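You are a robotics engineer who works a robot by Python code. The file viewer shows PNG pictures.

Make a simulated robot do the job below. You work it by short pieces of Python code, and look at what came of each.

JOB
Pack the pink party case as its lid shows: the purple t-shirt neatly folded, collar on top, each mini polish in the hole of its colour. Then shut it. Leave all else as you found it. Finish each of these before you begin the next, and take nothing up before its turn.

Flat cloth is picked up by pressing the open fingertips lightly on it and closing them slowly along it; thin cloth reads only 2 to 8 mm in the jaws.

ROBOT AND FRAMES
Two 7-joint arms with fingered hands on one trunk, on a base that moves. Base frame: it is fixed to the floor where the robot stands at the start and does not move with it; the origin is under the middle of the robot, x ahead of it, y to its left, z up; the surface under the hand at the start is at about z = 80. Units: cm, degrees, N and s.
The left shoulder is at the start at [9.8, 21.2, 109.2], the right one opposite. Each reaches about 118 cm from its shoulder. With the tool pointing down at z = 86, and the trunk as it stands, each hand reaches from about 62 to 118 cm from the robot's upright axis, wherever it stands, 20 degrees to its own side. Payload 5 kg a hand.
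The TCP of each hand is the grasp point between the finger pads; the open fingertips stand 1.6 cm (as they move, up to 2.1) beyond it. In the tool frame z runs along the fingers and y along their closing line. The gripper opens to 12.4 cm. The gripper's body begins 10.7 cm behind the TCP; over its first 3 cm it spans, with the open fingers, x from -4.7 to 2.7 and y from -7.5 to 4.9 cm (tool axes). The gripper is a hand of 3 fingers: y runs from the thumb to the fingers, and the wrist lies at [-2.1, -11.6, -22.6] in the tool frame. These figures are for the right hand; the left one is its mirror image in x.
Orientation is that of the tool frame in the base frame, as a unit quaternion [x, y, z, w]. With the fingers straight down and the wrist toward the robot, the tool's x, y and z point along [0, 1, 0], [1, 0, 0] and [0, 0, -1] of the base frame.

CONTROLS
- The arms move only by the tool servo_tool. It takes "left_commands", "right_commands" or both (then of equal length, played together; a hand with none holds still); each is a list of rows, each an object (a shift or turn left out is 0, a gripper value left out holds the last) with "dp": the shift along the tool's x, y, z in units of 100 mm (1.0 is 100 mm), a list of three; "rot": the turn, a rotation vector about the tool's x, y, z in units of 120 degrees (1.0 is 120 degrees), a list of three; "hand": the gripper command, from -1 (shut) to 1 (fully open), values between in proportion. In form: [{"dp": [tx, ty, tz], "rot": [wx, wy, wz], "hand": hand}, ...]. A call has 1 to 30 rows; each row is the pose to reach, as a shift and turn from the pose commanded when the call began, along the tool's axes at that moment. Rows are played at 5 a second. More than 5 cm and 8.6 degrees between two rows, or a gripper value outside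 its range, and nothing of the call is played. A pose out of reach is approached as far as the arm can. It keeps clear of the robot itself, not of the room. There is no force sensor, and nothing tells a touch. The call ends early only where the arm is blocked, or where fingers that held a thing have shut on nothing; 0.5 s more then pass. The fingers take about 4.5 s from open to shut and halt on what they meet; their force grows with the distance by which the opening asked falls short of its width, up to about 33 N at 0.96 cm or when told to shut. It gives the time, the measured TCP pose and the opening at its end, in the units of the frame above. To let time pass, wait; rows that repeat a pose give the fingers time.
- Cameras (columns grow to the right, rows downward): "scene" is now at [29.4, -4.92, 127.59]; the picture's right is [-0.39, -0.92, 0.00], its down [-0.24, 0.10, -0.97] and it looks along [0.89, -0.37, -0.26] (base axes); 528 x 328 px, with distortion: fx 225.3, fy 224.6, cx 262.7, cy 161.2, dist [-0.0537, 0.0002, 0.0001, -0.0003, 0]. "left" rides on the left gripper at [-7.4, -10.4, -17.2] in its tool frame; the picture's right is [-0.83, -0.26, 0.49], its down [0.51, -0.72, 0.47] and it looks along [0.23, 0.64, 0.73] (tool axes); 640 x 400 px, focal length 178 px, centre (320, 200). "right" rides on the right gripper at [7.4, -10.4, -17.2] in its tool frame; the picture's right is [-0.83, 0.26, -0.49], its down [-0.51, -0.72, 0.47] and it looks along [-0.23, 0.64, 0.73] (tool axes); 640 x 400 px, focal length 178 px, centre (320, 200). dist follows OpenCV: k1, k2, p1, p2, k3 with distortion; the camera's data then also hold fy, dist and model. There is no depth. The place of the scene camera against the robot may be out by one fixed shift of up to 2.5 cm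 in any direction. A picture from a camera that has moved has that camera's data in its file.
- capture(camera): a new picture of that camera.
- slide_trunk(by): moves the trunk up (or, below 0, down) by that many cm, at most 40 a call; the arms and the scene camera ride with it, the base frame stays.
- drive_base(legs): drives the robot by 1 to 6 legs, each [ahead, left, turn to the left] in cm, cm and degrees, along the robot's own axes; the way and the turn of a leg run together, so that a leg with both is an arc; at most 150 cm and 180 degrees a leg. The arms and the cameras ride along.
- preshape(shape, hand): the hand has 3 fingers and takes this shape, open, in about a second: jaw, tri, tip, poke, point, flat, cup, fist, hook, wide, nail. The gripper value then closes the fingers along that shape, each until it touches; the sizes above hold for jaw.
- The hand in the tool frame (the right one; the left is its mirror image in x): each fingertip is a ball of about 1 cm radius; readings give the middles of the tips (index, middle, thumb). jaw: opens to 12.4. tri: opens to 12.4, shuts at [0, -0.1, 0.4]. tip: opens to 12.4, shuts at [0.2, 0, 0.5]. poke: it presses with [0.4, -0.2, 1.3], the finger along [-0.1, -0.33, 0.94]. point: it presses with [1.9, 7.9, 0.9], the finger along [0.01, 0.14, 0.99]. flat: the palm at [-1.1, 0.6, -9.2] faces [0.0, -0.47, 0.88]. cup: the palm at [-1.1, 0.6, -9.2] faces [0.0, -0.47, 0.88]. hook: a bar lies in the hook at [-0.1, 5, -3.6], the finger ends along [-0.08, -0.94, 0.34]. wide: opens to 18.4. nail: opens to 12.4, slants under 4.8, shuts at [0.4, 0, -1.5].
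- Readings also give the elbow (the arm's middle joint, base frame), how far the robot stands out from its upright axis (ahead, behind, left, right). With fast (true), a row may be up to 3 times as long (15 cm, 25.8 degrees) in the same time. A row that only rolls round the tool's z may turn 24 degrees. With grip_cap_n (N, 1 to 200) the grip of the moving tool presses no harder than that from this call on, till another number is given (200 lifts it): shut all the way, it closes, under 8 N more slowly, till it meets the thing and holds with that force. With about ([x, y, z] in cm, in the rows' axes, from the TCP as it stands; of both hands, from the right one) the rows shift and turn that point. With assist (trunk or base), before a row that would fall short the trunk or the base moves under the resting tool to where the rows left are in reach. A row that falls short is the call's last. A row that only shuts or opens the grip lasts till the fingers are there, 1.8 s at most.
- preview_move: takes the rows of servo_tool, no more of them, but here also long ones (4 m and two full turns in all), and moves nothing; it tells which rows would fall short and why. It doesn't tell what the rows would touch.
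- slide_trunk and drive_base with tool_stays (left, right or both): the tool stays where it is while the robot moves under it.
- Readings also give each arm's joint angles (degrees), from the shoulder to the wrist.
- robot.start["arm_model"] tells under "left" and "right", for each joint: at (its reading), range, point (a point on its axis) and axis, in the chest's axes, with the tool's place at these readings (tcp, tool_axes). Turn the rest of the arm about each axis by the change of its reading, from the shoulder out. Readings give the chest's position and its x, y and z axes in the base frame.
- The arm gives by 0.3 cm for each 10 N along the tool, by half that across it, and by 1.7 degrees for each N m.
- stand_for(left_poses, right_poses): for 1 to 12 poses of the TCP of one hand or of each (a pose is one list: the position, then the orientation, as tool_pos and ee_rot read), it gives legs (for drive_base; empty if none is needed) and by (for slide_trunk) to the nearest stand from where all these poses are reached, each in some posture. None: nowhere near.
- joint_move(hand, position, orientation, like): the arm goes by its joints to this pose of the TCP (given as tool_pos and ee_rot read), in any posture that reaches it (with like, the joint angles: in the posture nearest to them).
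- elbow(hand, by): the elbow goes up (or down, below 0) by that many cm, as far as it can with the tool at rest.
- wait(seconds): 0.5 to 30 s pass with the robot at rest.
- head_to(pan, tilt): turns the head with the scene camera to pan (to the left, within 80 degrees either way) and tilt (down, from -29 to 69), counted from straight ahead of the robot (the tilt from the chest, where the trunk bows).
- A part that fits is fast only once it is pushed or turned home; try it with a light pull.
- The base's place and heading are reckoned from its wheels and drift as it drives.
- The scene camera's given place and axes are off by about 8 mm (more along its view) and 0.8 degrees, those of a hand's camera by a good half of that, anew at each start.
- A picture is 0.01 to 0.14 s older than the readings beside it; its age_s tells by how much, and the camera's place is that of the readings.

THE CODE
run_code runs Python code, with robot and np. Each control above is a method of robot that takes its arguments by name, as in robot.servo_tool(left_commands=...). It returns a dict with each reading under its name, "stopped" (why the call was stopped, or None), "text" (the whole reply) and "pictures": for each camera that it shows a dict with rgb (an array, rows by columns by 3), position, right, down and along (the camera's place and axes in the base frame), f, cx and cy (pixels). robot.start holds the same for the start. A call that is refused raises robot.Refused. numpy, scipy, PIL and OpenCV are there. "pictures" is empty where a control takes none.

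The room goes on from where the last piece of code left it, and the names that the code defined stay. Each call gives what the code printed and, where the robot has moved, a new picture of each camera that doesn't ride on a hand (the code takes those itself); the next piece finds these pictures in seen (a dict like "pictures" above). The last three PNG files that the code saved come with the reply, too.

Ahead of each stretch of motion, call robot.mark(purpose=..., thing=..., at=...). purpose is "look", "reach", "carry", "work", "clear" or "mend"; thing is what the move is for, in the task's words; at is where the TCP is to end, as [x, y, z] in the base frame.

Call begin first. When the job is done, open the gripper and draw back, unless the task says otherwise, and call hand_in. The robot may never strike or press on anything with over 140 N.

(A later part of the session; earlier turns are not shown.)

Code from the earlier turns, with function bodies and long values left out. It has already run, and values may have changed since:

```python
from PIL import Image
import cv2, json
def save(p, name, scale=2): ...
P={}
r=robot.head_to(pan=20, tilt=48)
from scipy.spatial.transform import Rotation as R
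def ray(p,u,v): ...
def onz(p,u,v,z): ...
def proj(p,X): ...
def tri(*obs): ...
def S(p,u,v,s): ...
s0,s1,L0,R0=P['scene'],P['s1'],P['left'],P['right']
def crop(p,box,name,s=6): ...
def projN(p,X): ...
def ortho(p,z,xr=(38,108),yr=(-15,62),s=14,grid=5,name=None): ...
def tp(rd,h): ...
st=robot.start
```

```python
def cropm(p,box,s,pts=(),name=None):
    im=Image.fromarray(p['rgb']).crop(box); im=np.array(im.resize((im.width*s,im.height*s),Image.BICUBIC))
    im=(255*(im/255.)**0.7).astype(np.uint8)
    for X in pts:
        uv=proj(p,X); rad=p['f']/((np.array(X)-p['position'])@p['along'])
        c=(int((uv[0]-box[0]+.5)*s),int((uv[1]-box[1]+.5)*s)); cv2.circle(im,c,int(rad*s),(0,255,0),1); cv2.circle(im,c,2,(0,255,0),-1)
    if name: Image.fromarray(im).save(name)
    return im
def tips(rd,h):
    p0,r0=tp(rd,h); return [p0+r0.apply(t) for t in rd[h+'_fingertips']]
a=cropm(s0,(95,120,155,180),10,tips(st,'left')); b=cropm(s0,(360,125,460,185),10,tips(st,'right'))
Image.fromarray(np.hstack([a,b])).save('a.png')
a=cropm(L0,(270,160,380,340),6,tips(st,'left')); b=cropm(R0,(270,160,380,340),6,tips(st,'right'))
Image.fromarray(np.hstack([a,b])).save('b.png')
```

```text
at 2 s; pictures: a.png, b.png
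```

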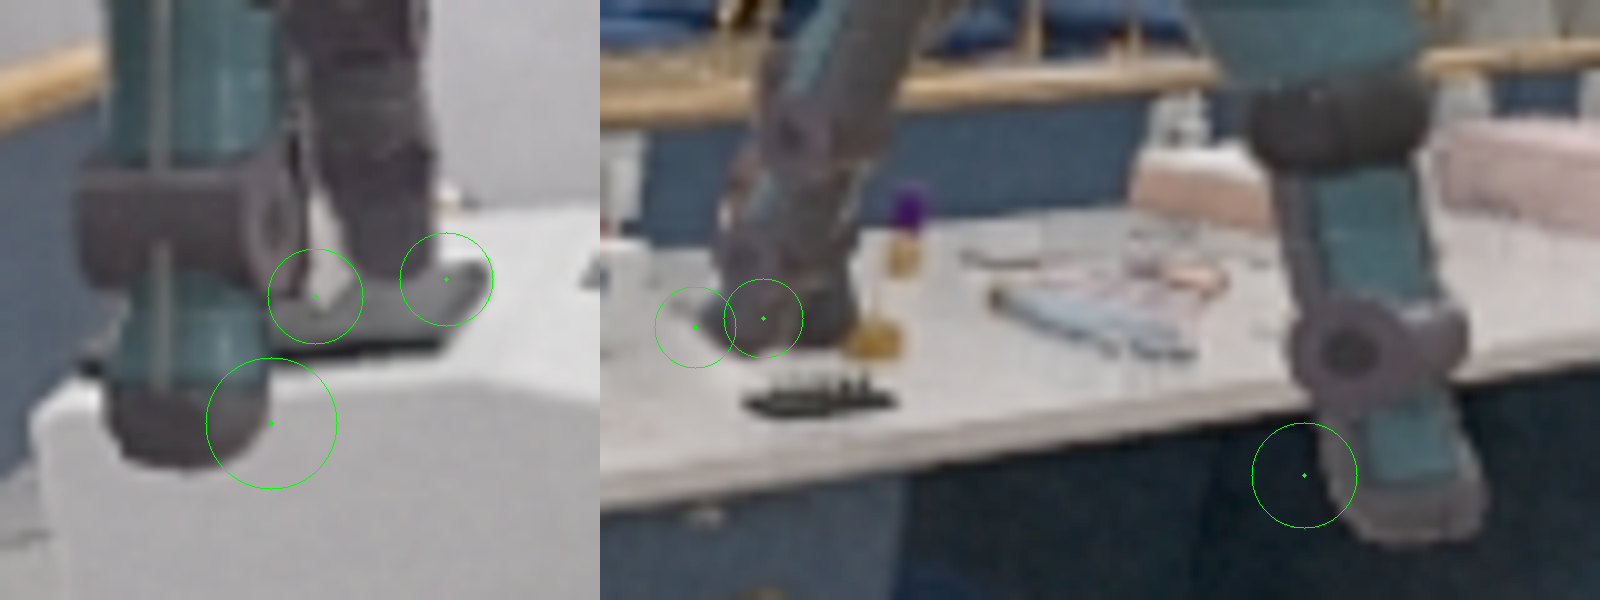

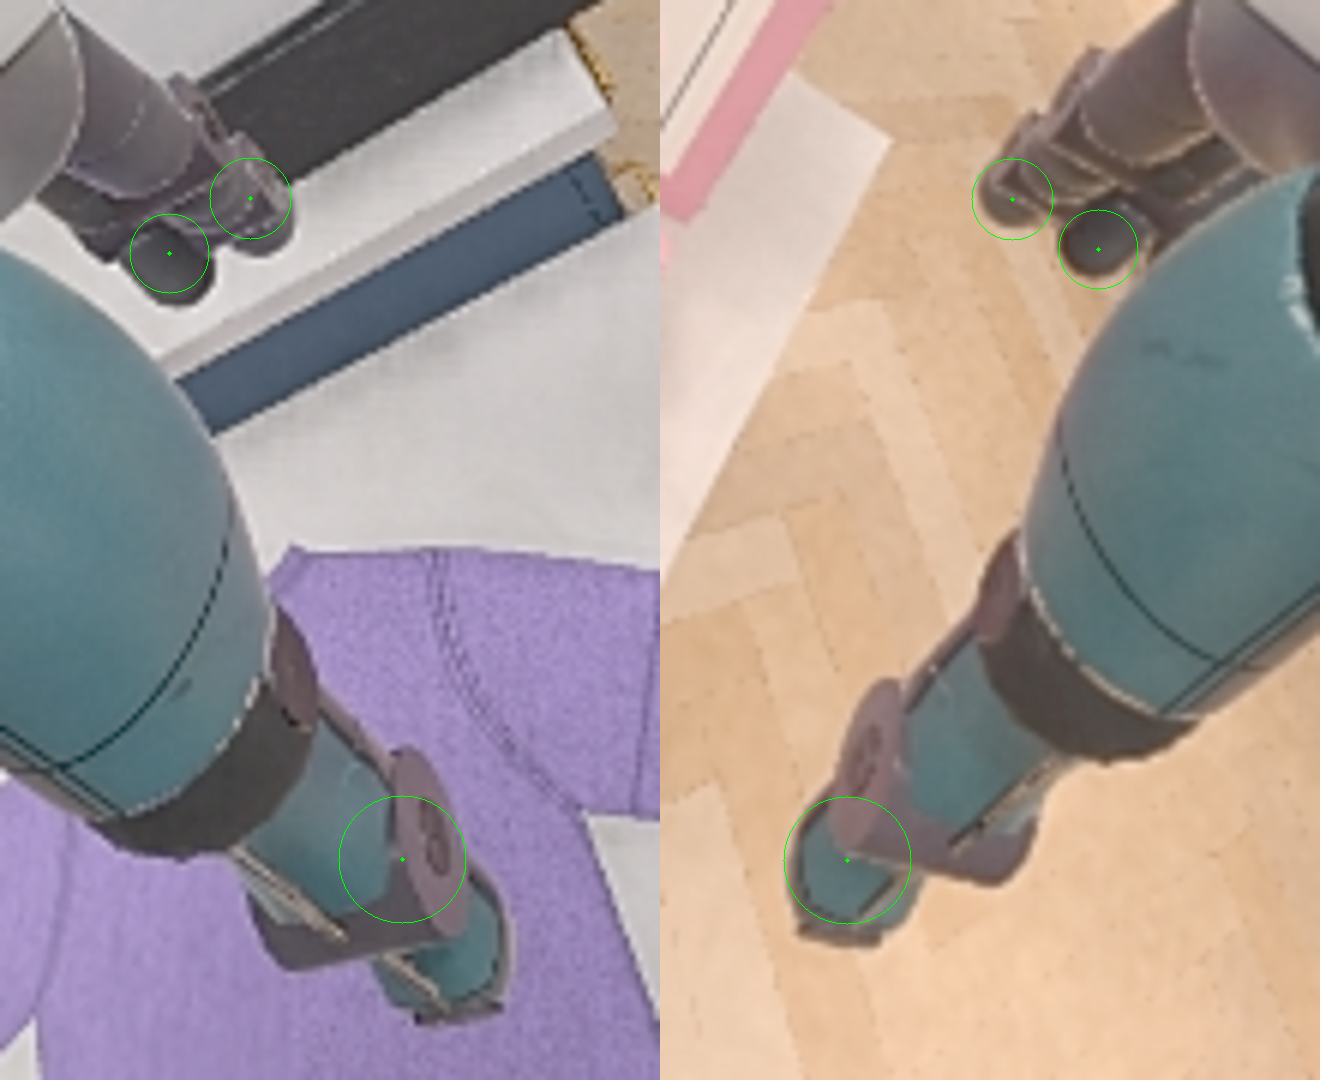

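```python
from scipy.optimize import least_squares
CAL={'scene':np.zeros(9),'left':np.zeros(6),'right':np.zeros(6)}
def cor(p,cam,c=None):
    c=CAL[cam] if c is None else c
    M=np.stack([p['right'],p['down'],p['along']],1)
    q=dict(p); q['position']=np.array(p['position'])+M@c[:3]+(c[6:9] if len(c)>6 else 0)
    M2=M@R.from_rotvec(np.radians(c[3:6])).as_matrix()
    q['right'],q['down'],q['along']=M2.T
    return q
PIC={'s0':(s0,'scene'),'s1':(s1,'scene'),'L0':(L0,'left'),'R0':(R0,'right')}
OBS=[]  # (pic, name, u, v, sigma)
def oo(k,n,c,r_,sg=0.7): OBS.append((k,n,*proj(PIC[k][0],[108-r_/14,62-c/14,80.2]),sg))
def os_(k,n,u,v,s,sg=1.0): OBS.append((k,n,(u+.5)/s-.5,(v+.5)/s-.5,sg))
for n,c in dict(tipL=(118,313),lowL=(193,445),pitL=(249,429),nL=(423,160),nR=(577,166),shR=(697,229),tipR=(871,344),lowR=(787,469),pitR=(729,452),hemL=(236,810),hemR=(714,832)).items(): oo('s1','T'+n,*c)
for n,c in dict(tipL=(144,346),lowL=(214,476),pitL=(272,457),nR=(590,208),shR=(702,266),tipR=(869,378),lowR=(788,499),pitR=(735,480)).items(): oo('L0','T'+n,*c)
for n,c in dict(nL=(427,186),nR=(577,191),shR=(697,254),tipR=(861,358),lowR=(778,484),pitR=(728,461)).items(): oo('R0','T'+n,*c)
os_('s0','TtipR',495,881,3);os_('s0','TnR',267,841,3);os_('s0','TnL',136,864,3)
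for k,n,u,v,s in [('s0','cBL',640,782,3),('s1','cBL',1198,342,3),('L0','cBL',855,460,2),('R0','cBL',331,270,2),('s1','cFL',1195,625,3),('L0','cFL',1085,783,2),('R0','cFL',15,440,2),('s0','cFR',1178,938,3),('R0','cFR',405,610,2),('s0','cBR',952,702,3),('L0','cBR',1155,330,2),('R0','cBR',543,398,2)]: os_(k,n,u,v,s,2.0)
for k,n,u,v,s in [('s0','lidL',599,447,3),('L0','lidL',767,262,2),('s0','lidR',925,424,3),('R0','lidR',662,214,2),('s1','tealtop',896,471,3),('L0','tealtop',806,733,2),('s1','redtop',1034,529,3),('L0','redtop',910,732,2)]: os_(k,n,u,v,s,1.2)
for k,n,u,v,s in [('s0','hT',947,789,3),('s1','hT',1555,521,3),('L0','hT',1156,406,2),('R0','hT',494.5,428.5,2),('s0','hY',1003,854,3),('L0','hY',1258,478,2),('R0','hY',457.5,479.5,2),('s0','hR',1074,937,3),('R0','hR',410,545,2),('s0','dT',875,530,3),('L0','dT',1115,186,2),('R0','dT',562,260,2),('s0','dY',879,587,3),('L0','dY',1102,248,2),('R0','dY',543,298,2),('s0','dR',884,643,3),('L0','dR',1092,299,2),('R0','dR',526,332,2)]: os_(k,n,u,v,s,0.6)
FIX=[] # (pic, X, u, v, sigma)
tl,tr=tips(st,'left'),tips(st,'right')
for X,(u,v),sg in zip(tl,[(260,218),(177,268),(447,938)],[1,1,2.5]): FIX.append(('L0',X,270+u/6-.5,160+v/6-.5,sg))
for X,(u,v),sg in zip(tr,[(353,195),(438,243),(193,868)],[1,1,2.5]): FIX.append(('R0',X,270+u/6-.5,160+v/6-.5,sg))
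FIX+= [('s0',tl[2],95+18.7-.5,120+39.5-.5,2.2),('s0',tl[0],95+38.5-.5,120+24.5-.5,2.2),('s0',tr[0],360+15-.5,125+31-.5,2),('s0',tr[1],360+21.5-.5,125+30.5-.5,2),('s0',tr[2],360+80-.5,125+47.8-.5,2.2)]
def BA(zprior=(80.2,0.5),verbose=True):
    names=sorted({o[1] for o in OBS}); X0=[]
    for n in names:
        ob=[(cor(*PIC[o[0]]),o[2],o[3]) for o in OBS if o[1]==n]
        X0.append(tri(*ob)[0] if len(ob)>1 and n[0]!='T' else onz(*ob[0],80.2))
    sig={'scene':np.array([.5,.5,.8,.5,.5,.5,1.2,1.2,1.2]),'left':np.array([.4,.4,.5,.35,.35,.35]),'right':np.array([.4,.4,.5,.35,.35,.35])}
    def unpack(x): return {'scene':x[:9],'left':x[9:15],'right':x[15:21]},x[21],dict(zip(names,x[22:].reshape(-1,3)))
    def f(x):
        c,zt,X=unpack(x); Q={k:cor(p,cam,c[cam]) for k,(p,cam) in PIC.items()}; res=[]
        for k,n,u,v,sg in OBS: res+=list((proj(Q[k],X[n])-[u,v])/sg)
        for k,Xf,u,v,sg in FIX: res+=list((proj(Q[k],Xf)-[u,v])/sg)
        for cam in c: res+=list(c[cam]/sig[cam])
        res.append((zt-zprior[0])/zprior[1])
        for n in names:
            if n[0]=='T': res.append((X[n][2]-zt)/0.05)
        if 'hT' in X: res+=[(X['hT'][2]-X['hY'][2])/.05,(X['hR'][2]-X['hY'][2])/.05]
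        res+=[(X['cBL'][2]-X[k][2])/.1 for k in ['cFL','cFR','cBR']]
        return np.array(res)
    s=least_squares(f,np.r_[CAL['scene'],CAL['left'],CAL['right'],zprior[0],np.ravel(X0)],loss='soft_l1',f_scale=2)
    c,zt,X=unpack(s.x); CAL.update({k:v.copy() for k,v in c.items()})
    if verbose:
        print('rms',np.sqrt(np.mean(s.fun**2)),'zt',zt); print({k:np.round(v,2) for k,v in CAL.items()})
        for n in names: print(n,np.round(X[n],1))
    return X
W=BA()
```

```text
rms 0.5022977171471571 zt 80.35367634181114
{'scene': array([-0.24,  0.17,  1.35, -0.22, -0.66,  0.01,  0.59, -1.2 , -0.23]), 'left': array([-0.33, -0.5 ,  0.72,  0.01, -0.07, -0.3 ]), 'right': array([ 0.02,  0.04,  0.3 , -0.33, -0.19,  0.05])}
ThemL [50.  43.5 80.4]
ThemR [48.7 10.4 80.4]
TlowL [74.8 46.4 80.4]
TlowR [73.2  5.8 80.4]
TnL [94.2 30.6 80.4]
TnR [93.9 20.  80.4]
TpitL [76.1 42.5 80.4]
TpitR [74.7  9.5 80.3]
TshR [89.7 11.8 80.3]
TtipL [84.  51.5 80.4]
TtipR [82.  -0.  80.4]
cBL [ 81.3 -12.7  87.3]
cBR [ 80.3 -43.5  87.3]
cFL [ 53.4 -11.5  87.3]
cFR [ 52.3 -42.4  87.3]
dR [ 82.7 -37.1  95.1]
dT [ 85.5 -37.2 105.7]
dY [ 84.1 -37.1 100.4]
hR [ 57.8 -39.2  83. ]
hT [ 74.6 -39.9  83. ]
hY [ 66.4 -39.3  83. ]
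lidL [ 89.5 -12.3 115.1]
lidR [ 88.  -43.8 115.4]
redtop [58.1 -2.3 86.1]
tealtop [60.   6.9 86. ]
at 2 s; pictures: none, as the robot has not moved
```

```python
Rd=R.from_matrix(np.array([[0,1,0],[1,0,0],[0,0,-1]]).T)
def ori(yaw=0,lean=0,pitch=0,ax=-2.2):
    # lean>0: hand body leans to the left (+y); pitch>0: body leans toward the robot
    a=R.from_euler('z',ax,degrees=True)
    return a*R.from_euler('x',-lean,degrees=True)*R.from_euler('y',-pitch,degrees=True)*a.inv()*R.from_euler('z',yaw,degrees=True)*Rd
AM=robot.start['arm_model']
def fk(h,q,chest):
    m=AM[h]; cp,cA=chest
    pts=np.array(m['point'],float); ax=np.array(m['axis'],float); tcp=np.array(m['tcp'],float); T=R.from_matrix(np.array(m['tool_axes']).T).as_matrix()
    Rm=np.eye(3); t=np.zeros(3); J=[]
    for i in range(7):
        J.append(Rm@pts[i]+t)
        Ri=R.from_rotvec(ax[i]/np.linalg.norm(ax[i])*np.radians(q[i]-m['at'][i])).as_matrix()
        t=Rm@(pts[i]-Ri@pts[i])+t; Rm=Rm@Ri
    return cA@(Rm@tcp+t)+cp, cA@Rm@T, np.array(J)@cA.T+cp
def chest_of(rd): return np.array(rd['chest position'],float), np.array(rd['chest axes'],float).T
def ik(h,p,Rt,q0,chest,w=0.01):
    rg=np.array(AM[h]['range']); q0=np.clip(np.array(q0,float),rg[:,0]+3.1,rg[:,1]-3.1); mid=rg.mean(1); half=(rg[:,1]-rg[:,0])/2
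    def f(q):
        x,M,J=fk(h,q,chest)
        return np.r_[x-p,(R.from_matrix(M)*Rt.inv()).as_rotvec()*40,w*(q-q0)*0.2,0.15*((q-mid)/half)**3]
    s=least_squares(f,q0,bounds=(rg[:,0]+3,rg[:,1]-3)); return s.x,np.linalg.norm(s.fun[:6])
ch=chest_of(r)
for h in ['left','right']:
    x,M,J=fk(h,r[h+'_joint angles'],ch); print(x.round(1),J.round(1))
O=np.array([49.35,26.95,0]); ang=np.radians(-2.2); es=np.array([np.cos(ang),np.sin(ang),0]); el=np.array([-np.sin(ang),np.cos(ang),0])
def sh(s,l,z): return O+s*es+l*el+[0,0,z]
LP=[(sh(30.5,-22,82),ori(-33)),(sh(30.5,4,83),ori(29,45)),(sh(38.5,-7.5,82),ori(-2)),(sh(38.5,26,83),ori(-2,45)),(sh(22.3,25,82),ori(-2,15)),(sh(22.3,25,113),ori(-2,15))]
RP=[(sh(4,-15.3,82),ori(-2)),(sh(4,-2,83),ori(-2,40)),(sh(4,-7.5,82),ori(-2)),(sh(4,26,83),ori(-2,40)),(sh(22.3,11,82),ori(-2,-15)),(sh(22.3,11,113),ori(-2,-15))]
pl=lambda L:[list(map(float,np.r_[p,q.as_quat()])) for p,q in L]
print(robot.stand_for(left_poses=pl(LP),right_poses=pl(RP)))
for bx,by in [(0,20),(-10,20),(-15,25),(-20,25),(-15,40)]:
    c2=(ch[0]+[bx,by,0],ch[1]); print(bx,by)
    for h,L in [('left',LP),('right',RP)]:
        q=r[h+'_joint angles']
        for p,Rt in L:
            q,e=ik(h,p,Rt,q,c2); print('  ',h,round(e,1),q.round(0),fk(h,q,c2)[2][3].round(0))
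```

```text
[ 75.2   2.4 118.8] [[  9.8  12.8 109.2]
 [  9.8  21.2 109.2]
 [ 21.3  28.6 113.4]
 [ 49.6  43.1 124.7]
 [ 56.2  31.7 130.9]
 [ 63.8   4.6 141.5]
 [ 67.1   4.6 137.1]]
[ 61.3 -50.5 115. ] [[  9.8 -12.8 109.2]
 [  9.8 -21.2 109.2]
 [  9.  -35.  113. ]
 [ 10.3 -67.1 123.2]
 [ 23.6 -64.6 128.7]
 [ 49.7 -52.7 137.5]
 [ 53.  -52.7 133.1]]
{'stopped': None, 'text': 'legs: [[7.5, 30.0, 0.0]]\nby: 20.0', 'legs': [[7.5, 30.0, 0.0]], 'by': 20.0, 'pictures': {}}
0 20
   left 0.0 [118.  19. -86.  95.  57. -65.  48.] [ 56.  54. 103.]
   left 0.0 [104.  51. -70. 108.  65. -60.  98.] [40. 76. 98.]
   left 0.0 [119.  26. -86.  91.  50. -75.  67.] [ 54.  59. 104.]
   left 0.0 [ 88.  55. -46.  81.  98. -50.  21.] [35. 79. 93.]
   left 0.0 [ 84.  70. -49. 116.  65. -60.  46.] [26. 85. 98.]
   left 0.0 [118.  63. -47. 108.  83. -89.  44.] [ 34.  83. 108.]
   right 3.6 [-29. 141.  56. 141.  54. -75. 112.] [ 46. -29. 124.]
   right 18.3 [ -55.  144.   84.  138.   50. -112.   82.] [ 51. -26. 108.]
   right 0.8 [ -62.  144.   90.  141.   47. -101.  103.] [ 50. -26. 104.]
   right 41.6 [-61. 144.  90. 136.  46. -99.  80.] [ 50. -26. 105.]
   right 10.9 [-62. 144.  90. 120.  43. -67.  98.] [ 50. -26. 103.]
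   right 11.9 [-29. 144.  90. 115.  78. -69.  92.] [ 47. -26. 126.]
-10 20
   left 0.0 [118.  14. -84.  77.  62. -60.  34.] [ 47.  49. 103.]
   left 0.0 [106.  43. -69.  90.  69. -59.  87.] [35. 71. 97.]
   left 0.0 [119.  19. -84.  71.  53. -68.  55.] [ 46.  53. 104.]
   left 0.0 [ 96.  41. -42.  58.  95. -58.  10.] [34. 70. 92.]
   left 0.0 [ 89.  58. -48. 100.  65. -64.  38.] [23. 80. 95.]
   left 0.0 [120.  53. -49.  92.  77. -88.  37.] [ 31.  78. 108.]
   right 0.0 [-28. 140.  54. 134.  52. -68. 106.] [ 35. -29. 124.]
   right 17.5 [ -61.  144.   89.  130.   42. -112.   71.] [ 40. -26. 104.]
   right 0.0 [-53. 144.  82. 129.  49. -88.  98.] [ 41. -26. 110.]
   right 41.2 [-60. 144.  90. 130.  42. -94.  74.] [ 40. -26. 105.]
   right 13.3 [-62. 144.  90. 110.  46. -60.  91.] [ 40. -26. 104.]
   right 14.5 [-33. 144.  90. 107.  75. -64.  84.] [ 38. -26. 124.]
-15 25
   left 0.0 [119.   4. -83.  60.  65. -58.  27.] [ 42.  46. 104.]
   left 0.0 [107.  34. -68.  80.  68. -60.  84.] [35. 70. 97.]
   left 0.0 [119.   8. -82.  54.  54. -65.  49.] [ 42.  49. 104.]
   left 0.0 [100.  32. -42.  48.  92. -58.   8.] [34. 69. 94.]
   left 0.0 [ 93.  50. -50.  94.  61. -66.  38.] [24. 81. 93.]
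   left 0.0 [122.  46. -51.  86.  73. -87.  37.] [ 30.  78. 109.]
   right 0.0 [-25. 136.  49. 128.  53. -61.  98.] [ 28. -27. 125.]
   right 13.4 [ -62.  144.   90.  125.   39. -112.   66.] [ 35. -21. 104.]
   right 0.0 [-49. 138.  78. 125.  51. -80.  92.] [ 33. -25. 112.]
   right 37.1 [-60. 144.  90. 127.  41. -95.  71.] [ 35. -21. 105.]
   right 11.0 [-61. 144.  90. 104.  49. -58.  86.] [ 35. -21. 105.]
   right 12.5 [-35. 144.  90. 101.  76. -64.  78.] [ 33. -21. 123.]
-20 25
   left 0.0 [119.  -2. -81.  45.  69. -56.  16.] [ 37.  41. 104.]
   left 0.0 [108.  28. -67.  69.  71. -59.  77.] [32. 66. 97.]
   left 0.0 [120.  -1. -80.  34.  57. -60.  38.] [ 37.  42. 105.]
   left 0.0 [111.  21. -39.  20.  92. -60.  -8.] [ 34.  61. 100.]
   left 0.0 [ 95.  44. -49.  84.  60. -66.  33.] [22. 77. 93.]
   left 0.0 [123.  40. -51.  76.  71. -86.  32.] [ 28.  75. 109.]
   right 0.0 [-27. 138.  50. 121.  56. -58.  94.] [ 24. -26. 124.]
   right 14.0 [ -61.  144.   90.  120.   38. -107.   63.] [ 30. -21. 104.]
   right 0.0 [-49. 140.  78. 118.  52. -76.  87.] [ 29. -24. 112.]
   right 37.6 [-60. 144.  90. 123.  39. -92.  68.] [ 30. -21. 105.]
   right 13.1 [-61. 144.  90. 100.  50. -54.  82.] [ 30. -21. 105.]
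   right 14.7 [-36. 144.  90.  97.  75. -61.  75.] [ 29. -21. 122.]
-15 40
   left 0.0 [120. -18. -83.  32.  68. -55.  20.] [ 39.  43. 105.]
   left 0.0 [106.  20. -66.  76.  58. -64.  93.] [39. 74. 95.]
   left 0.0 [120. -13. -79.  28.  51. -63.  45.] [ 40.  47. 105.]
   left 0.0 [ 99.  26. -46.  57.  82. -52.  24.] [35. 80. 92.]
   left 0.0 [ 98.  39. -57.  96.  51. -70.  52.] [30. 89. 92.]
   left 0.0 [125.  35. -56.  88.  68. -88.  50.] [ 36.  86. 110.]
   right 0.0 [-13. 120.  34. 127.  53. -50.  82.] [ 16. -21. 124.]
   right 1.1 [ -53.  144.   79.  122.   43. -112.   69.] [ 36.  -6. 109.]
   right 0.0 [-41. 120.  68. 128.  51. -68.  81.] [ 21. -21. 114.]
   right 24.5 [ -61.  144.   90.  126.   40. -104.   68.] [ 35.  -6. 105.]
   right 0.0 [-53. 144.  81.  97.  58. -55.  80.] [ 35.  -7. 110.]
   right 1.7 [-33. 144.  90.  92.  81. -70.  66.] [ 33.  -6. 124.]
at 2 s; pictures: scene
```

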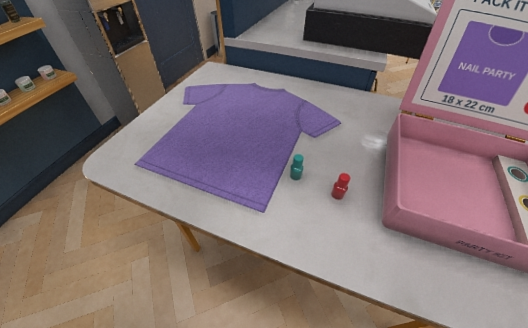

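```python
q1=cor(s1,'scene')
for n,(u,v,z) in dict(base1=(0,680,0),base2=(360,378,0),disp1=(420,340,0),disp2=(495,280,0),leg=(595,755,0),leg2=(1240,975,40)).items(): print(n,onz(*S(q1,u,v,3),z).round(0))
for u,v in [(232,232),(0,370),(135,72),(0,130)]:
    print([onz(*S(q1,u,v,3),z).round(0) for z in (40,60,80,100)])
qL=cor(L0,'left')
print(tri(S(q1,232,225,3),S(qL,335,688,2)))
crop(L0,(80,250,280,400),'a.png',5)
print(robot.stand_for(left_poses=pl(LP[:4]),right_poses=pl(RP[:4]))['text'])
qn=[100,40,-65,95,65,-65,60]
for bx,by in [(0,30),(-10,30),(-15,30),(-10,40)]:
    c2=(ch[0]+[bx,by,0],ch[1]); print(bx,by)
    for h,L in [('right',RP)]:
        for p,Rt in L:
            q,e=ik(h,p,Rt,qn,c2); print('  ',h,round(e,1),q.round(0),fk(h,q,c2)[2][3].round(0))
```

```text
base1 [ 22. 175.   0.]
base2 [125. 171.   0.]
disp1 [146. 167.   0.]
disp2 [181. 166.   0.]
leg [56. 51.  0.]
leg2 [ 49. -36.  40.]
[array([129., 195.,  40.]), array([103., 147.,  60.]), array([78., 98., 80.]), array([ 53.,  50., 100.])]
[array([ 69., 196.,  40.]), array([ 59., 148.,  60.]), array([48., 99., 80.]), array([ 38.,  50., 100.])]
[array([227., 385.,  40.]), array([177., 288.,  60.]), array([127., 192.,  80.]), array([ 77.,  96., 100.])]
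[array([165., 381.,  40.]), array([130., 286.,  60.]), array([ 96., 190.,  80.]), array([ 62.,  95., 100.])]
(array([ 92.47, 124.44,  69.99]), [0.08, 0.08])
legs: [[7.5, 30.0, 0.0]]
by: 20.0
0 30
   right 5.2 [117.  64. -88. 141.  50. -84.  81.] [ 34. -32. 106.]
   right 0.0 [ 143.   14. -115.  132.   70. -112.  104.] [ 55.   1. 122.]
   right 4.0 [119.  50. -90. 141.  48. -93.  92.] [ 43. -25. 105.]
   right 0.0 [ 141.  -18. -109.   96.   79. -112.   98.] [ 53.  27. 119.]
   right 0.0 [105.  31. -74. 116.  41. -84.  86.] [ 50. -13.  95.]
   right 0.0 [135.  28. -69. 108.  70. -93.  84.] [ 53. -11. 117.]
-10 30
   right 0.0 [103.  60. -71. 136.  45. -86.  74.] [ 25. -31. 100.]
   right 0.0 [ 137.   19. -111.  120.   59. -112.   87.] [ 46.  -3. 117.]
   right 0.0 [108.  50. -77. 134.  44. -92.  81.] [ 32. -25. 100.]
   right 0.0 [ 135.  -14. -107.   86.   67. -112.   84.] [ 45.  24. 115.]
   right 0.0 [107.  27. -73. 101.  43. -77.  77.] [ 42. -10.  96.]
   right 0.0 [133.  24. -68.  93.  67. -89.  73.] [ 44.  -7. 116.]
-15 30
   right 0.0 [104.  58. -71. 128.  46. -84.  70.] [ 22. -30. 100.]
   right 0.0 [ 134.   20. -108.  114.   55. -111.   80.] [ 41.  -4. 115.]
   right 0.0 [108.  48. -76. 127.  45. -89.  77.] [ 28. -24.  99.]
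   right 0.0 [ 131.  -13. -105.   79.   60. -112.   77.] [ 40.  23. 113.]
   right 0.0 [108.  25. -72.  92.  45. -73.  73.] [38. -8. 96.]
   right 0.0 [132.  21. -68.  84.  65. -87.  67.] [ 40.  -5. 115.]
-10 40
   right 0.0 [ 98.  74. -66. 134.  49. -76.  64.] [ 15. -26. 103.]
   right 0.0 [ 135.   33. -110.  128.   51. -112.   80.] [ 41.  -4. 114.]
   right 0.0 [102.  63. -70. 135.  46. -84.  71.] [ 23. -22. 100.]
   right 0.0 [ 137.   -3. -109.  100.   67. -111.   88.] [ 47.  25. 117.]
   right 0.0 [104.  38. -69. 105.  47. -73.  72.] [37. -8. 96.]
   right 0.0 [131.  34. -65.  97.  69. -88.  67.] [ 41.  -5. 114.]
at 2 s; pictures: scene, a.png
```

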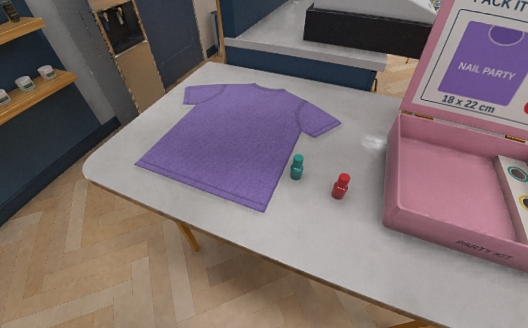

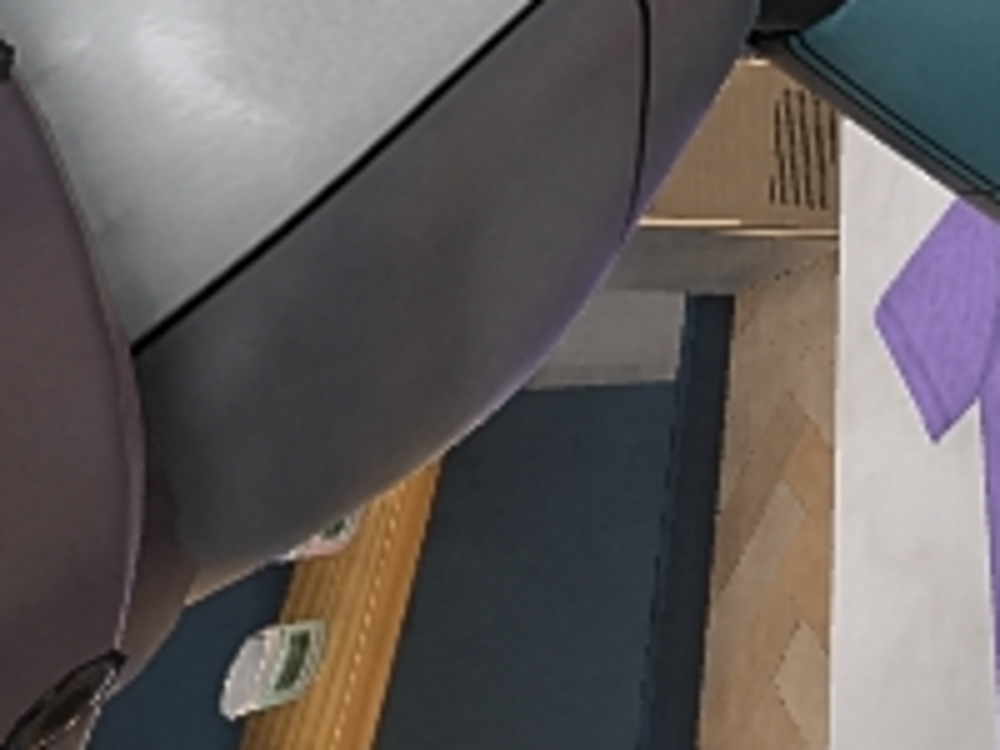

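```python
robot.mark(purpose="reach", thing="purple t-shirt", at=[78.5,3.5,90])
r=robot.slide_trunk(by=18, tool_stays='both')
print(r['text'])
ch=chest_of(r)
```

```text
clock: 4.9
left_tool_pos: [75.21, 2.46, 118.82]
left_ee_rot: [0.709, 0.705, -0.002, -0.003]
left_finger_gap: 12.38
left_shape: jaw
left_fingertips: [[-0.96, 7.07, 0.41], [1.59, 7.15, 0.6], [-0.02, -7.14, 0.1]]
left_joint angles: [126.1, 34.4, -86.5, 105.6, 67.3, -85.1, 71.2]
left_elbow: [47.1, 45.19, 135.42]
right_tool_pos: [61.3, -50.48, 114.94]
right_ee_rot: [0.706, 0.708, 0.001, 0.0]
right_finger_gap: 12.38
right_shape: jaw
right_fingertips: [[0.95, 7.07, 0.41], [-1.65, 7.25, 0.47], [0.15, -7.19, 0.2]]
right_joint angles: [44.6, 92.6, -8.1, 116.7, 80.6, -66.5, 28.8]
right_elbow: [9.2, -69.01, 129.71]
trunk travel left (down, up): [-46.1, 10.2]
robot x, y, heading: [0.05, -0.17, 0.3]
stands out: [85.0, 26.0, 53.0, 77.0]
chest position: [4.68, -0.01, 127.7]
chest axes: [[0.9094, 0.0001, -0.4159], [-0.0001, 1.0, 0.0], [0.4159, 0.0, 0.9094]]
head pan, tilt: [19.9, 48.0]
at 5 s; pictures: scene
```

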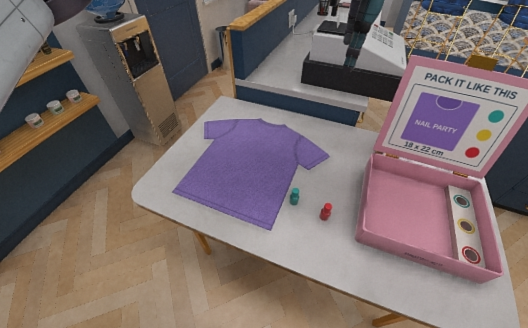

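```python
s2=robot.capture(camera='scene')['pictures']['scene']; PIC['s2']=(s2,'scene')
q2=cor(s2,'scene'); print({k:v for k,v in s2.items() if k!='rgb'})
ortho(q2,80.35,name='a.png')
im=cropm(q2,(330,40,520,300),5,[W[k] for k in ['cBL','cBR','cFL','cFR','hT','hY','hR','dT','dY','dR','lidL','lidR']],'b.png')
def chest_at(bx,by,hd):
    Rz=R.from_euler('z',hd,degrees=True).as_matrix(); return (Rz@ch[0]+[bx,by,0],Rz@ch[1])
LP=[(sh(30.5,-22,82),ori(-33)),(sh(30.5,4,83),ori(29,45)),(sh(38.5,-7.5,82),ori(-2)),(sh(38.5,26,83),ori(-2,45)),(sh(22.3,25,82),ori(-2,15)),(sh(22.3,25,113),ori(-2,15))]
RP=[(sh(4,-15.3,82),ori(-2)),(sh(4,-2,83),ori(-2,35)),(sh(4,-7.5,82),ori(-2)),(sh(4,26,83),ori(-2,35)),(sh(22.3,11,82),ori(-2,-15)),(sh(22.3,11,113),ori(-2,-15))]
qn=[80,40,-65,95,65,-65,60]
for b in [(0,30,0),(0,38,-8),(-5,45,-15)]:
    c2=chest_at(*b); print(b)
    for h,L in [('left',LP),('right',RP)]:
        for p,Rt in L:
            q,e=ik(h,p,Rt,qn,c2); J=fk(h,q,c2)[2]; print('  ',h,round(e,1),q.round(0),J[3].round(0),J[5].round(0))
```

```text
{'position': array([ 22.04,   3.49, 139.73]), 'right': array([ 3.408e-01, -9.401e-01, -1.000e-04]), 'down': array([-0.6983, -0.2531, -0.6696]), 'along': array([ 0.6295,  0.2283, -0.7427]), 'f': 225.3, 'cx': 262.7, 'cy': 161.2, 'fy': 224.6, 'dist': array([-0.0537,  0.0002,  0.0001, -0.0003,  0.    ]), 'model': 'radial', 'age_s': 0.039}
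(0, 30, 0)
   left 0.0 [ 90.   4. -82.  73.  42. -58.  41.] [ 50.  51. 107.] [ 70.  12. 105.]
   left 0.0 [ 71.  33. -58.  94.  45. -59.  92.] [38. 74. 99.] [ 69.  43. 102.]
   left 0.0 [ 91.  11. -80.  71.  33. -68.  64.] [ 50.  56. 108.] [ 76.  21. 105.]
   left 0.0 [ 67.  39. -42.  70.  88. -43.  15.] [ 35.  79. 100.] [78. 69. 97.]
   left 0.0 [ 71.  56. -64. 108.  44. -51.  58.] [ 29.  89. 108.] [ 61.  59. 103.]
   left 0.0 [ 97.  59. -58. 114.  68. -75.  55.] [ 33.  91. 120.] [ 61.  59. 134.]
   right 0.0 [ 65.  61. -72. 136.  20. -79.  78.] [ 25. -31. 108.] [ 41.  10. 105.]
   right 0.0 [ 107.   19. -117.  122.   42. -112.   99.] [ 52.  -3. 119.] [ 42.  36. 103.]
   right 0.0 [ 69.  50. -76. 134.  18. -88.  81.] [ 31. -25. 104.] [ 41.  18. 105.]
   right 0.0 [ 105.  -14. -111.   89.   53. -112.   95.] [ 51.  23. 118.] [ 43.  64. 103.]
   right 0.0 [ 76.  28. -72. 104.  25. -72.  80.] [ 42. -11. 101.] [ 60.  30. 103.]
   right 0.0 [107.  29. -71. 111.  54. -87.  83.] [ 50. -12. 122.] [ 60.  30. 134.]
(0, 38, -8)
   left 0.0 [ 91.   5. -81.  69.  40. -59.  46.] [ 53.  53. 108.] [ 70.  12. 105.]
   left 0.0 [ 68.  34. -55.  96.  39. -62. 100.] [42. 78. 98.] [ 69.  43. 102.]
   left 0.0 [ 91.  12. -80.  70.  33. -71.  69.] [ 54.  59. 109.] [ 76.  21. 105.]
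   left 0.0 [ 65.  47. -47.  79.  83. -34.  29.] [ 38.  88. 102.] [78. 69. 97.]
   left 0.0 [ 68.  59. -63. 113.  37. -55.  69.] [ 35.  94. 108.] [ 61.  59. 103.]
   left 0.0 [ 96.  62. -58. 120.  64. -78.  65.] [ 39.  95. 121.] [ 61.  59. 134.]
   right 0.0 [ 67.  62. -70. 132.  25. -71.  68.] [ 16. -26. 109.] [ 41.  10. 105.]
   right 0.0 [ 101.   24. -111.  124.   30. -112.   85.] [ 44.  -6. 115.] [ 42.  36. 103.]
   right 0.0 [ 70.  52. -74. 132.  21. -80.  72.] [ 22. -22. 105.] [ 41.  18. 105.]
   right 0.0 [ 104.  -12. -112.   96.   48. -112.   93.] [ 50.  23. 117.] [ 43.  64. 103.]
   right 0.0 [ 77.  27. -72. 103.  29. -68.  72.] [ 36.  -8. 101.] [ 60.  30. 103.]
   right 0.0 [106.  28. -70. 110.  56. -83.  76.] [ 44.  -9. 121.] [ 60.  30. 134.]
(-5, 45, -15)
   left 0.0 [ 93.   2. -80.  54.  44. -55.  42.] [ 50.  51. 110.] [ 70.  12. 105.]
   left 0.0 [ 70.  33. -53.  89.  39. -61. 102.] [43. 79. 99.] [ 69.  43. 102.]
   left 0.0 [ 93.  10. -79.  56.  35. -67.  67.] [ 51.  57. 110.] [ 76.  21. 105.]
   left 0.0 [ 66.  48. -48.  75.  81. -32.  34.] [ 39.  90. 103.] [78. 69. 97.]
   left 0.0 [ 69.  58. -62. 109.  36. -57.  73.] [ 37.  96. 108.] [ 61.  59. 103.]
   left 0.0 [ 97.  62. -59. 116.  62. -79.  68.] [ 41.  97. 121.] [ 61.  59. 134.]
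   right 0.0 [ 73.  56. -70. 120.  33. -64.  56.] [  8. -20. 108.] [ 41.  10. 105.]
   right 0.0 [  94.   27. -100.  117.   21. -105.   66.] [ 31.  -6. 111.] [ 42.  36. 103.]
   right 0.0 [ 74.  48. -73. 122.  29. -71.  61.] [ 13. -16. 106.] [ 41.  18. 105.]
   right 0.0 [ 100.   -9. -108.   95.   38. -110.   81.] [ 42.  22. 114.] [ 43.  64. 103.]
   right 0.0 [ 81.  23. -73.  92.  36. -60.  62.] [ 29.  -2. 103.] [ 60.  30. 103.]
   right 0.0 [106.  24. -69.  99.  59. -77.  64.] [ 35.  -4. 121.] [ 60.  30. 134.]
at 5 s; pictures: a.png, b.png
```

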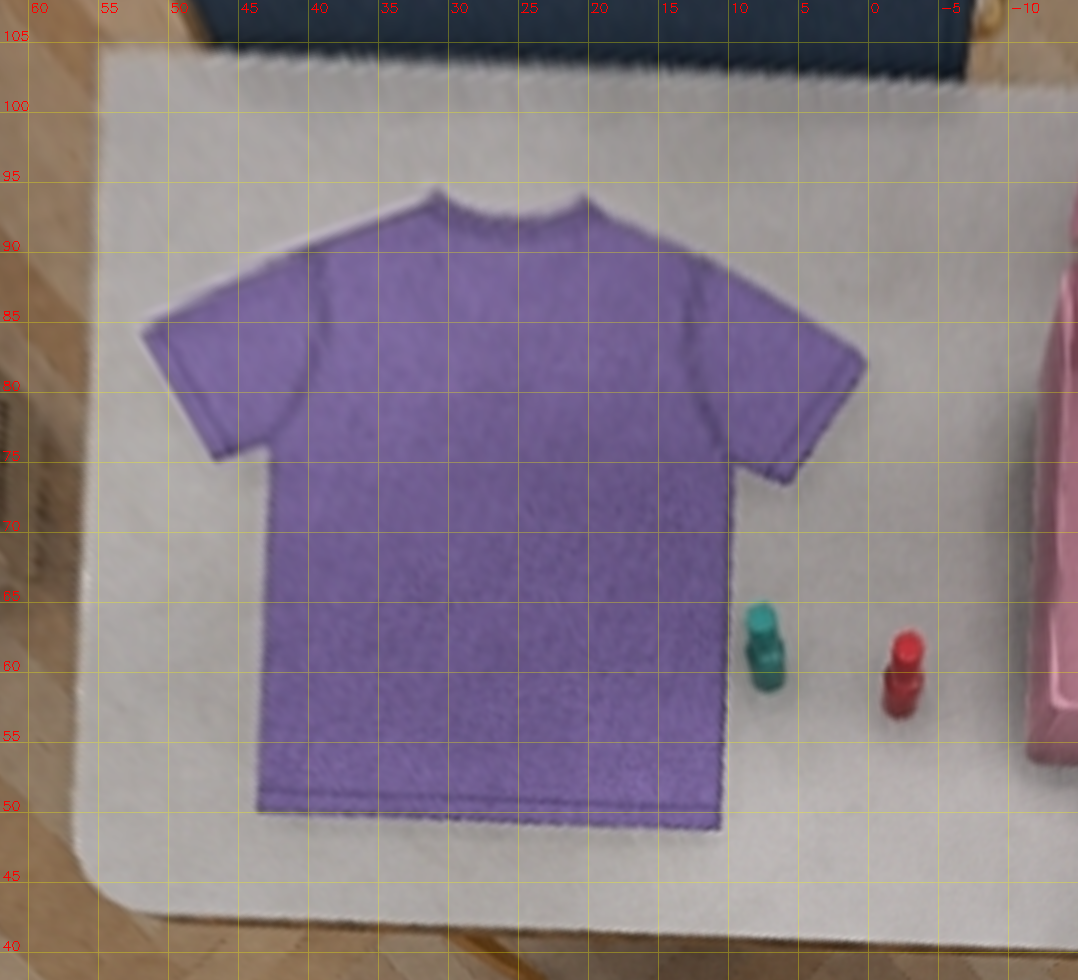

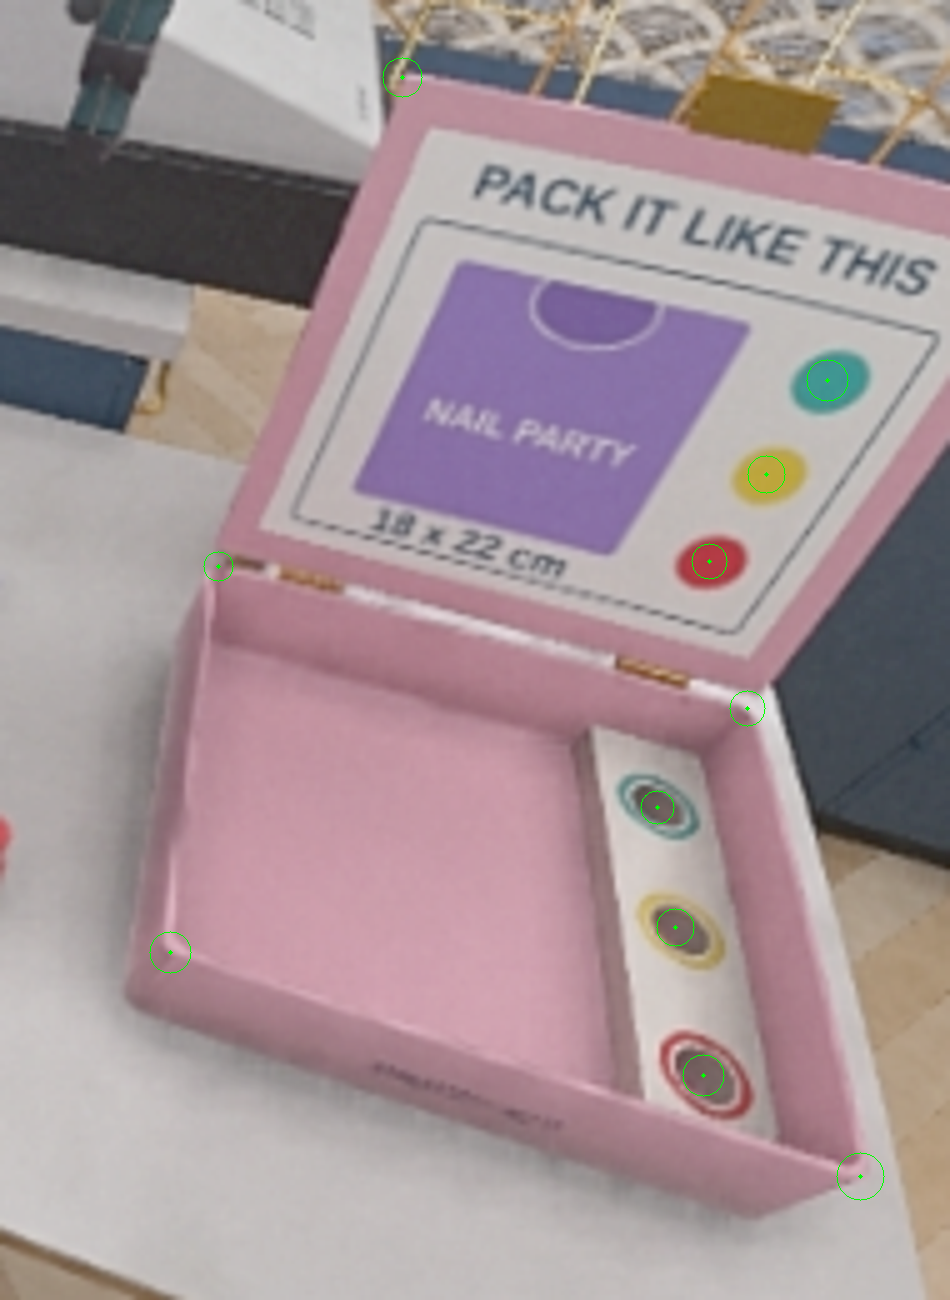

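```python
robot.mark(purpose="reach", thing="purple t-shirt", at=[78.5,3.5,90])
r=robot.drive_base(legs=[[-4,36,-6]])
print(r['text'])
r=robot.head_to(pan=-5,tilt=50)
s3=robot.capture(camera='scene')['pictures']['scene']
q3=cor(s3,'scene'); ortho(q3,80.35,yr=(-25,62),s=13,name='a.png'); save(s3,'b.png',3)
```

```text
clock: 9.1
left_tool_pos: [72.73, 29.63, 118.91]
left_ee_rot: [0.748, 0.664, -0.002, -0.003]
left_finger_gap: 12.38
left_shape: jaw
left_fingertips: [[-0.96, 7.07, 0.41], [1.59, 7.15, 0.6], [-0.02, -7.14, 0.1]]
left_joint angles: [126.1, 34.3, -86.5, 105.6, 67.3, -85.2, 71.2]
left_elbow: [49.71, 75.2, 135.42]
right_tool_pos: [52.92, -21.43, 115.04]
right_ee_rot: [0.746, 0.666, 0.001, 0.0]
right_finger_gap: 12.38
right_shape: jaw
right_fingertips: [[0.95, 7.07, 0.41], [-1.65, 7.25, 0.47], [0.15, -7.19, 0.2]]
right_joint angles: [44.6, 92.6, -8.0, 116.6, 80.7, -66.5, 28.8]
right_elbow: [-0.9, -33.89, 129.71]
trunk travel left (down, up): [-46.1, 10.3]
robot x, y, heading: [-2.4, 35.64, -6.6]
stands out: [85.0, 26.0, 53.0, 77.0]
chest position: [2.39, 35.16, 127.73]
chest axes: [[0.9036, -0.1033, -0.4157], [0.1135, 0.9935, -0.0004], [0.4131, -0.0468, 0.9095]]
head pan, tilt: [19.9, 48.0]
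at 10 s; pictures: scene, a.png, b.png
```

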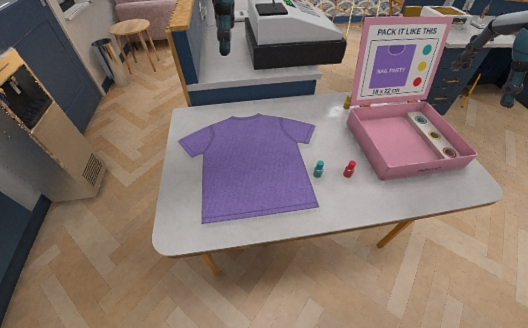

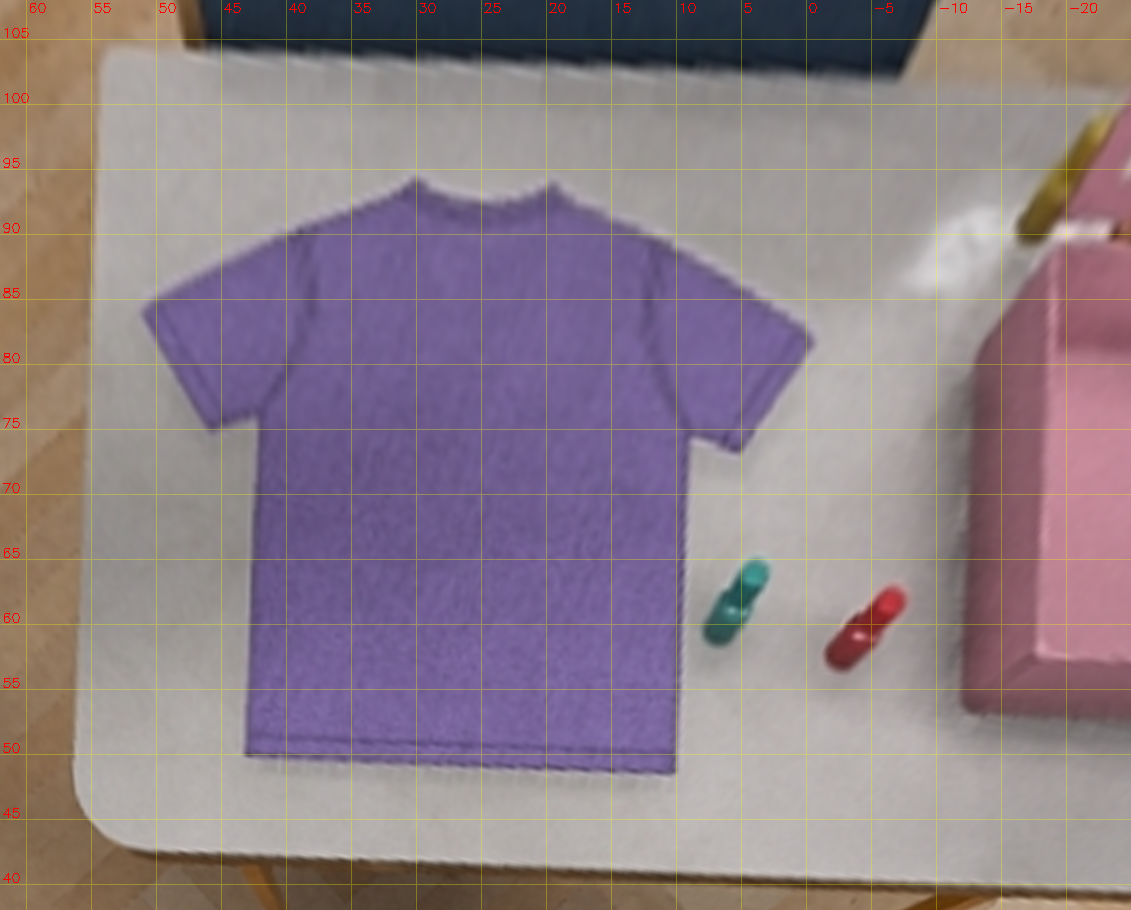

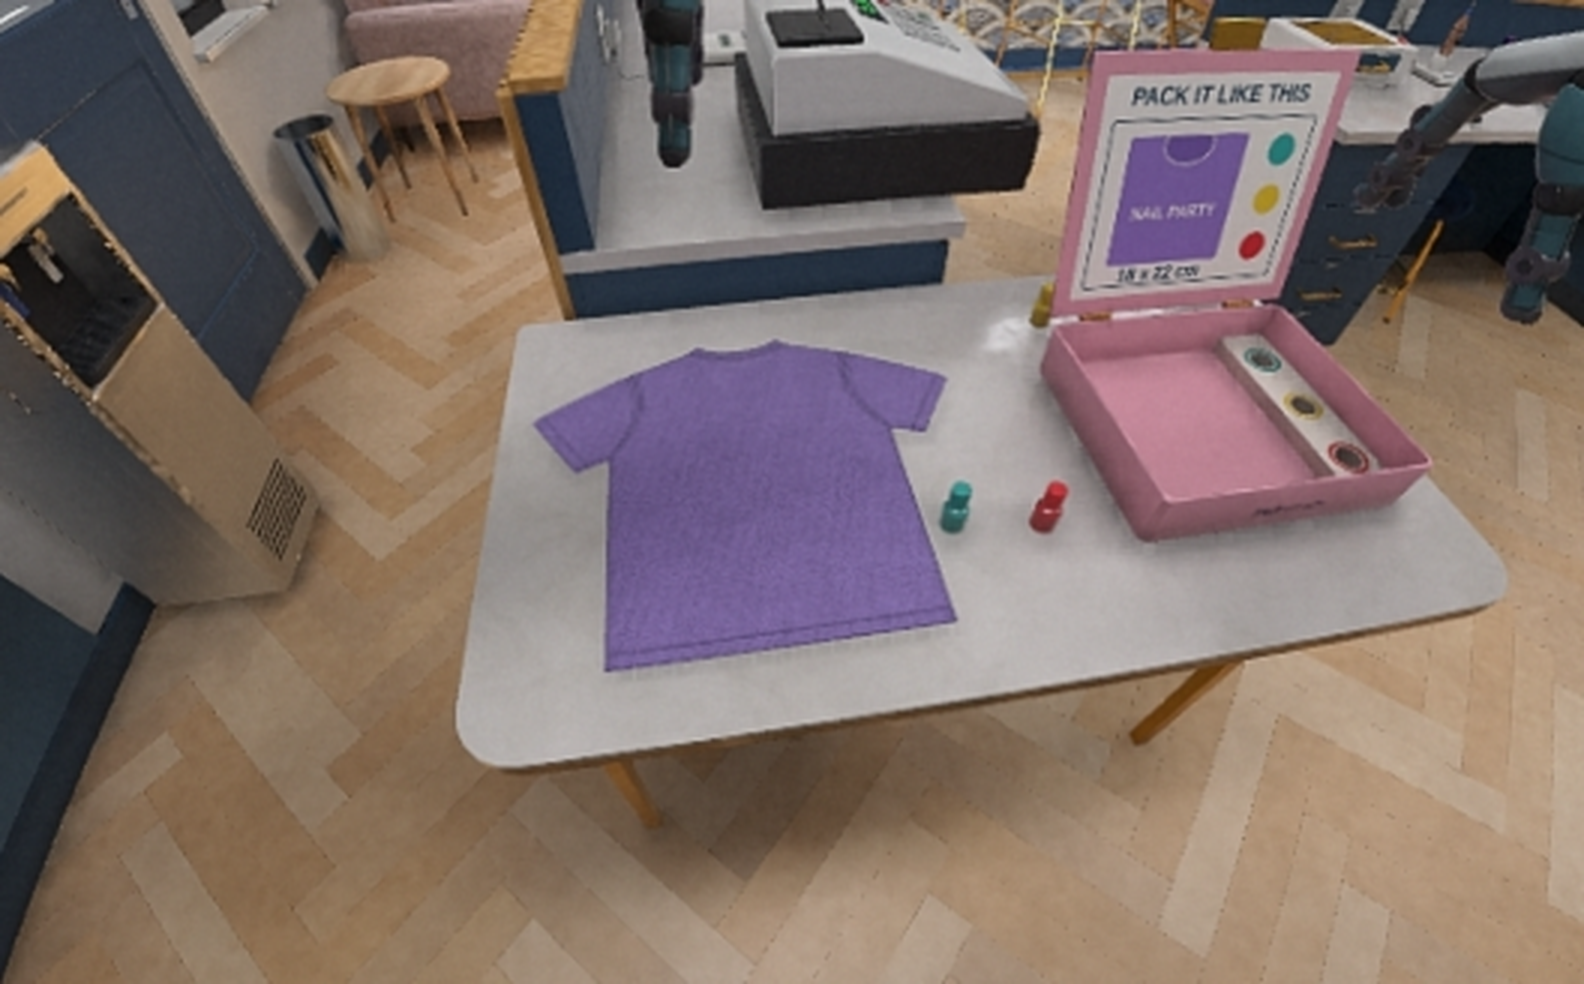

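```python
from scipy.spatial.transform import Slerp, RotationSpline
from scipy.interpolate import PchipInterpolator
CMD={}; GAP={'left':12.4,'right':12.4}
def sync(rd,hs=('left','right')):
    for h in hs: CMD[h]=tp(rd,h)
sync(r); last=r
def hv(g): return float(np.clip(g/6.2-1,-1,1))
def sample(h,wps,n,ts=None,ease=True):
    ps=[CMD[h][0]]+[np.array(w[0],float) for w in wps]; Rs=[CMD[h][1]]; gs=[GAP[h]]
    for w in wps:
        Rs.append(w[1] if len(w)>1 and w[1] is not None else Rs[-1]); gs.append(w[2] if len(w)>2 and w[2] is not None else gs[-1])
    if ts is None:
        d=[max(np.linalg.norm(ps[i+1]-ps[i]),np.degrees((Rs[i+1]*Rs[i].inv()).magnitude())*0.55,1e-3) for i in range(len(wps))]
        ts=np.cumsum(d)/np.sum(d)
    ts=np.r_[0,ts]; u=np.arange(1,n+1)/n
    if ease: u=0.5*u+0.5*(3*u**2-2*u**3)
    u=np.clip(u,0,ts[-1])
    Pp=PchipInterpolator(ts,np.array(ps))(u); Rr=Slerp(ts,R.concatenate(Rs))(u); G=np.interp(u,ts,gs)
    return [(Pp[i],Rr[i],G[i]) for i in range(n)]
def torows(h,seq):
    p0,r0=CMD[h]
    return [{'dp':list(map(float,r0.inv().apply(p-p0)/10)),'rot':list(map(float,np.degrees((r0.inv()*q).as_rotvec())/120)),'hand':hv(g)} for p,q,g in seq]
def steps(h,seq):
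    ps=[CMD[h][0]]+[s[0] for s in seq]; Rs=[CMD[h][1]]+[s[1] for s in seq]
    return max(np.linalg.norm(ps[i+1]-ps[i]) for i in range(len(seq))), max(np.degrees((Rs[i+1]*Rs[i].inv()).magnitude()) for i in range(len(seq)))
def show(rd,hs):
    for h in hs:
        p,q=tp(rd,h); print(h,'pos',p,'err',np.round(p-CMD[h][0],2),'rerr',np.round(np.degrees((q*CMD[h][1].inv()).as_rotvec()),1),'gap',rd[h+'_finger_gap'],'tips',rd[h+'_fingertips'],'q',rd[h+'_joint angles'],'elb',rd[h+'_elbow'])
def play(seqs,preview=False,quiet=False,**kw):
    global last
    n=len(next(iter(seqs.values())))
    if preview:
        k=int(np.ceil(n/30)); idx=list(range(n-1,-1,-k))[::-1]
        print({h:np.round(steps(h,s),1) for h,s in seqs.items()})
        out=robot.preview_move(**{h+'_commands':torows(h,[s[i] for i in idx]) for h,s in seqs.items()}); print(out['text']); return out
    for i in range(0,n,30):
        rd=robot.servo_tool(**{h+'_commands':torows(h,s[i:i+30]) for h,s in seqs.items()},**kw); last=rd
        if rd['stopped']:
            print('STOPPED',rd['stopped']); print(rd['text']); sync(rd,list(seqs)); return rd
        for h,s in seqs.items(): e=s[min(i+29,n-1)]; CMD[h]=(np.array(e[0]),e[1]); GAP[h]=e[2]
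    if not quiet: print('t',rd['clock']); show(rd,list(seqs))
    return rd
def go(n,preview=False,ts=None,ease=True,quiet=False,left=None,right=None,**kw):
    seqs={h:sample(h,w,n,ts,ease) for h,w in (('left',left),('right',right)) if w}
    return play(seqs,preview,quiet,**kw)
def shot(cam):
    p=robot.capture(camera=cam)['pictures'][cam]; return cor(p,cam),p
O=np.array([49.25,26.5,0])
WL=[(sh(30.2,-21.5,100),ori(-28),5.5),(sh(30.2,-21.5,88),ori(-33),4)]
WR=[([51,2,103],ori(-4),7),(sh(4,-15,90),ori(-2.2),4)]
go(20,True,left=WL,right=WR)
```

```text
{'left': array([3. , 1.8]), 'right': array([2.6, 0.3])}
every row is in reach
left fingertips at the last pose, as now bent (base frame): [[84.1, -0.7, 87.5], [85.5, 1.3, 87.5], [72.6, 7.8, 87.8]]
right fingertips at the last pose, as now bent (base frame): [[59.8, 12.0, 89.6], [59.8, 9.5, 89.5], [45.5, 11.6, 89.8]]
at 10 s; pictures: scene
```

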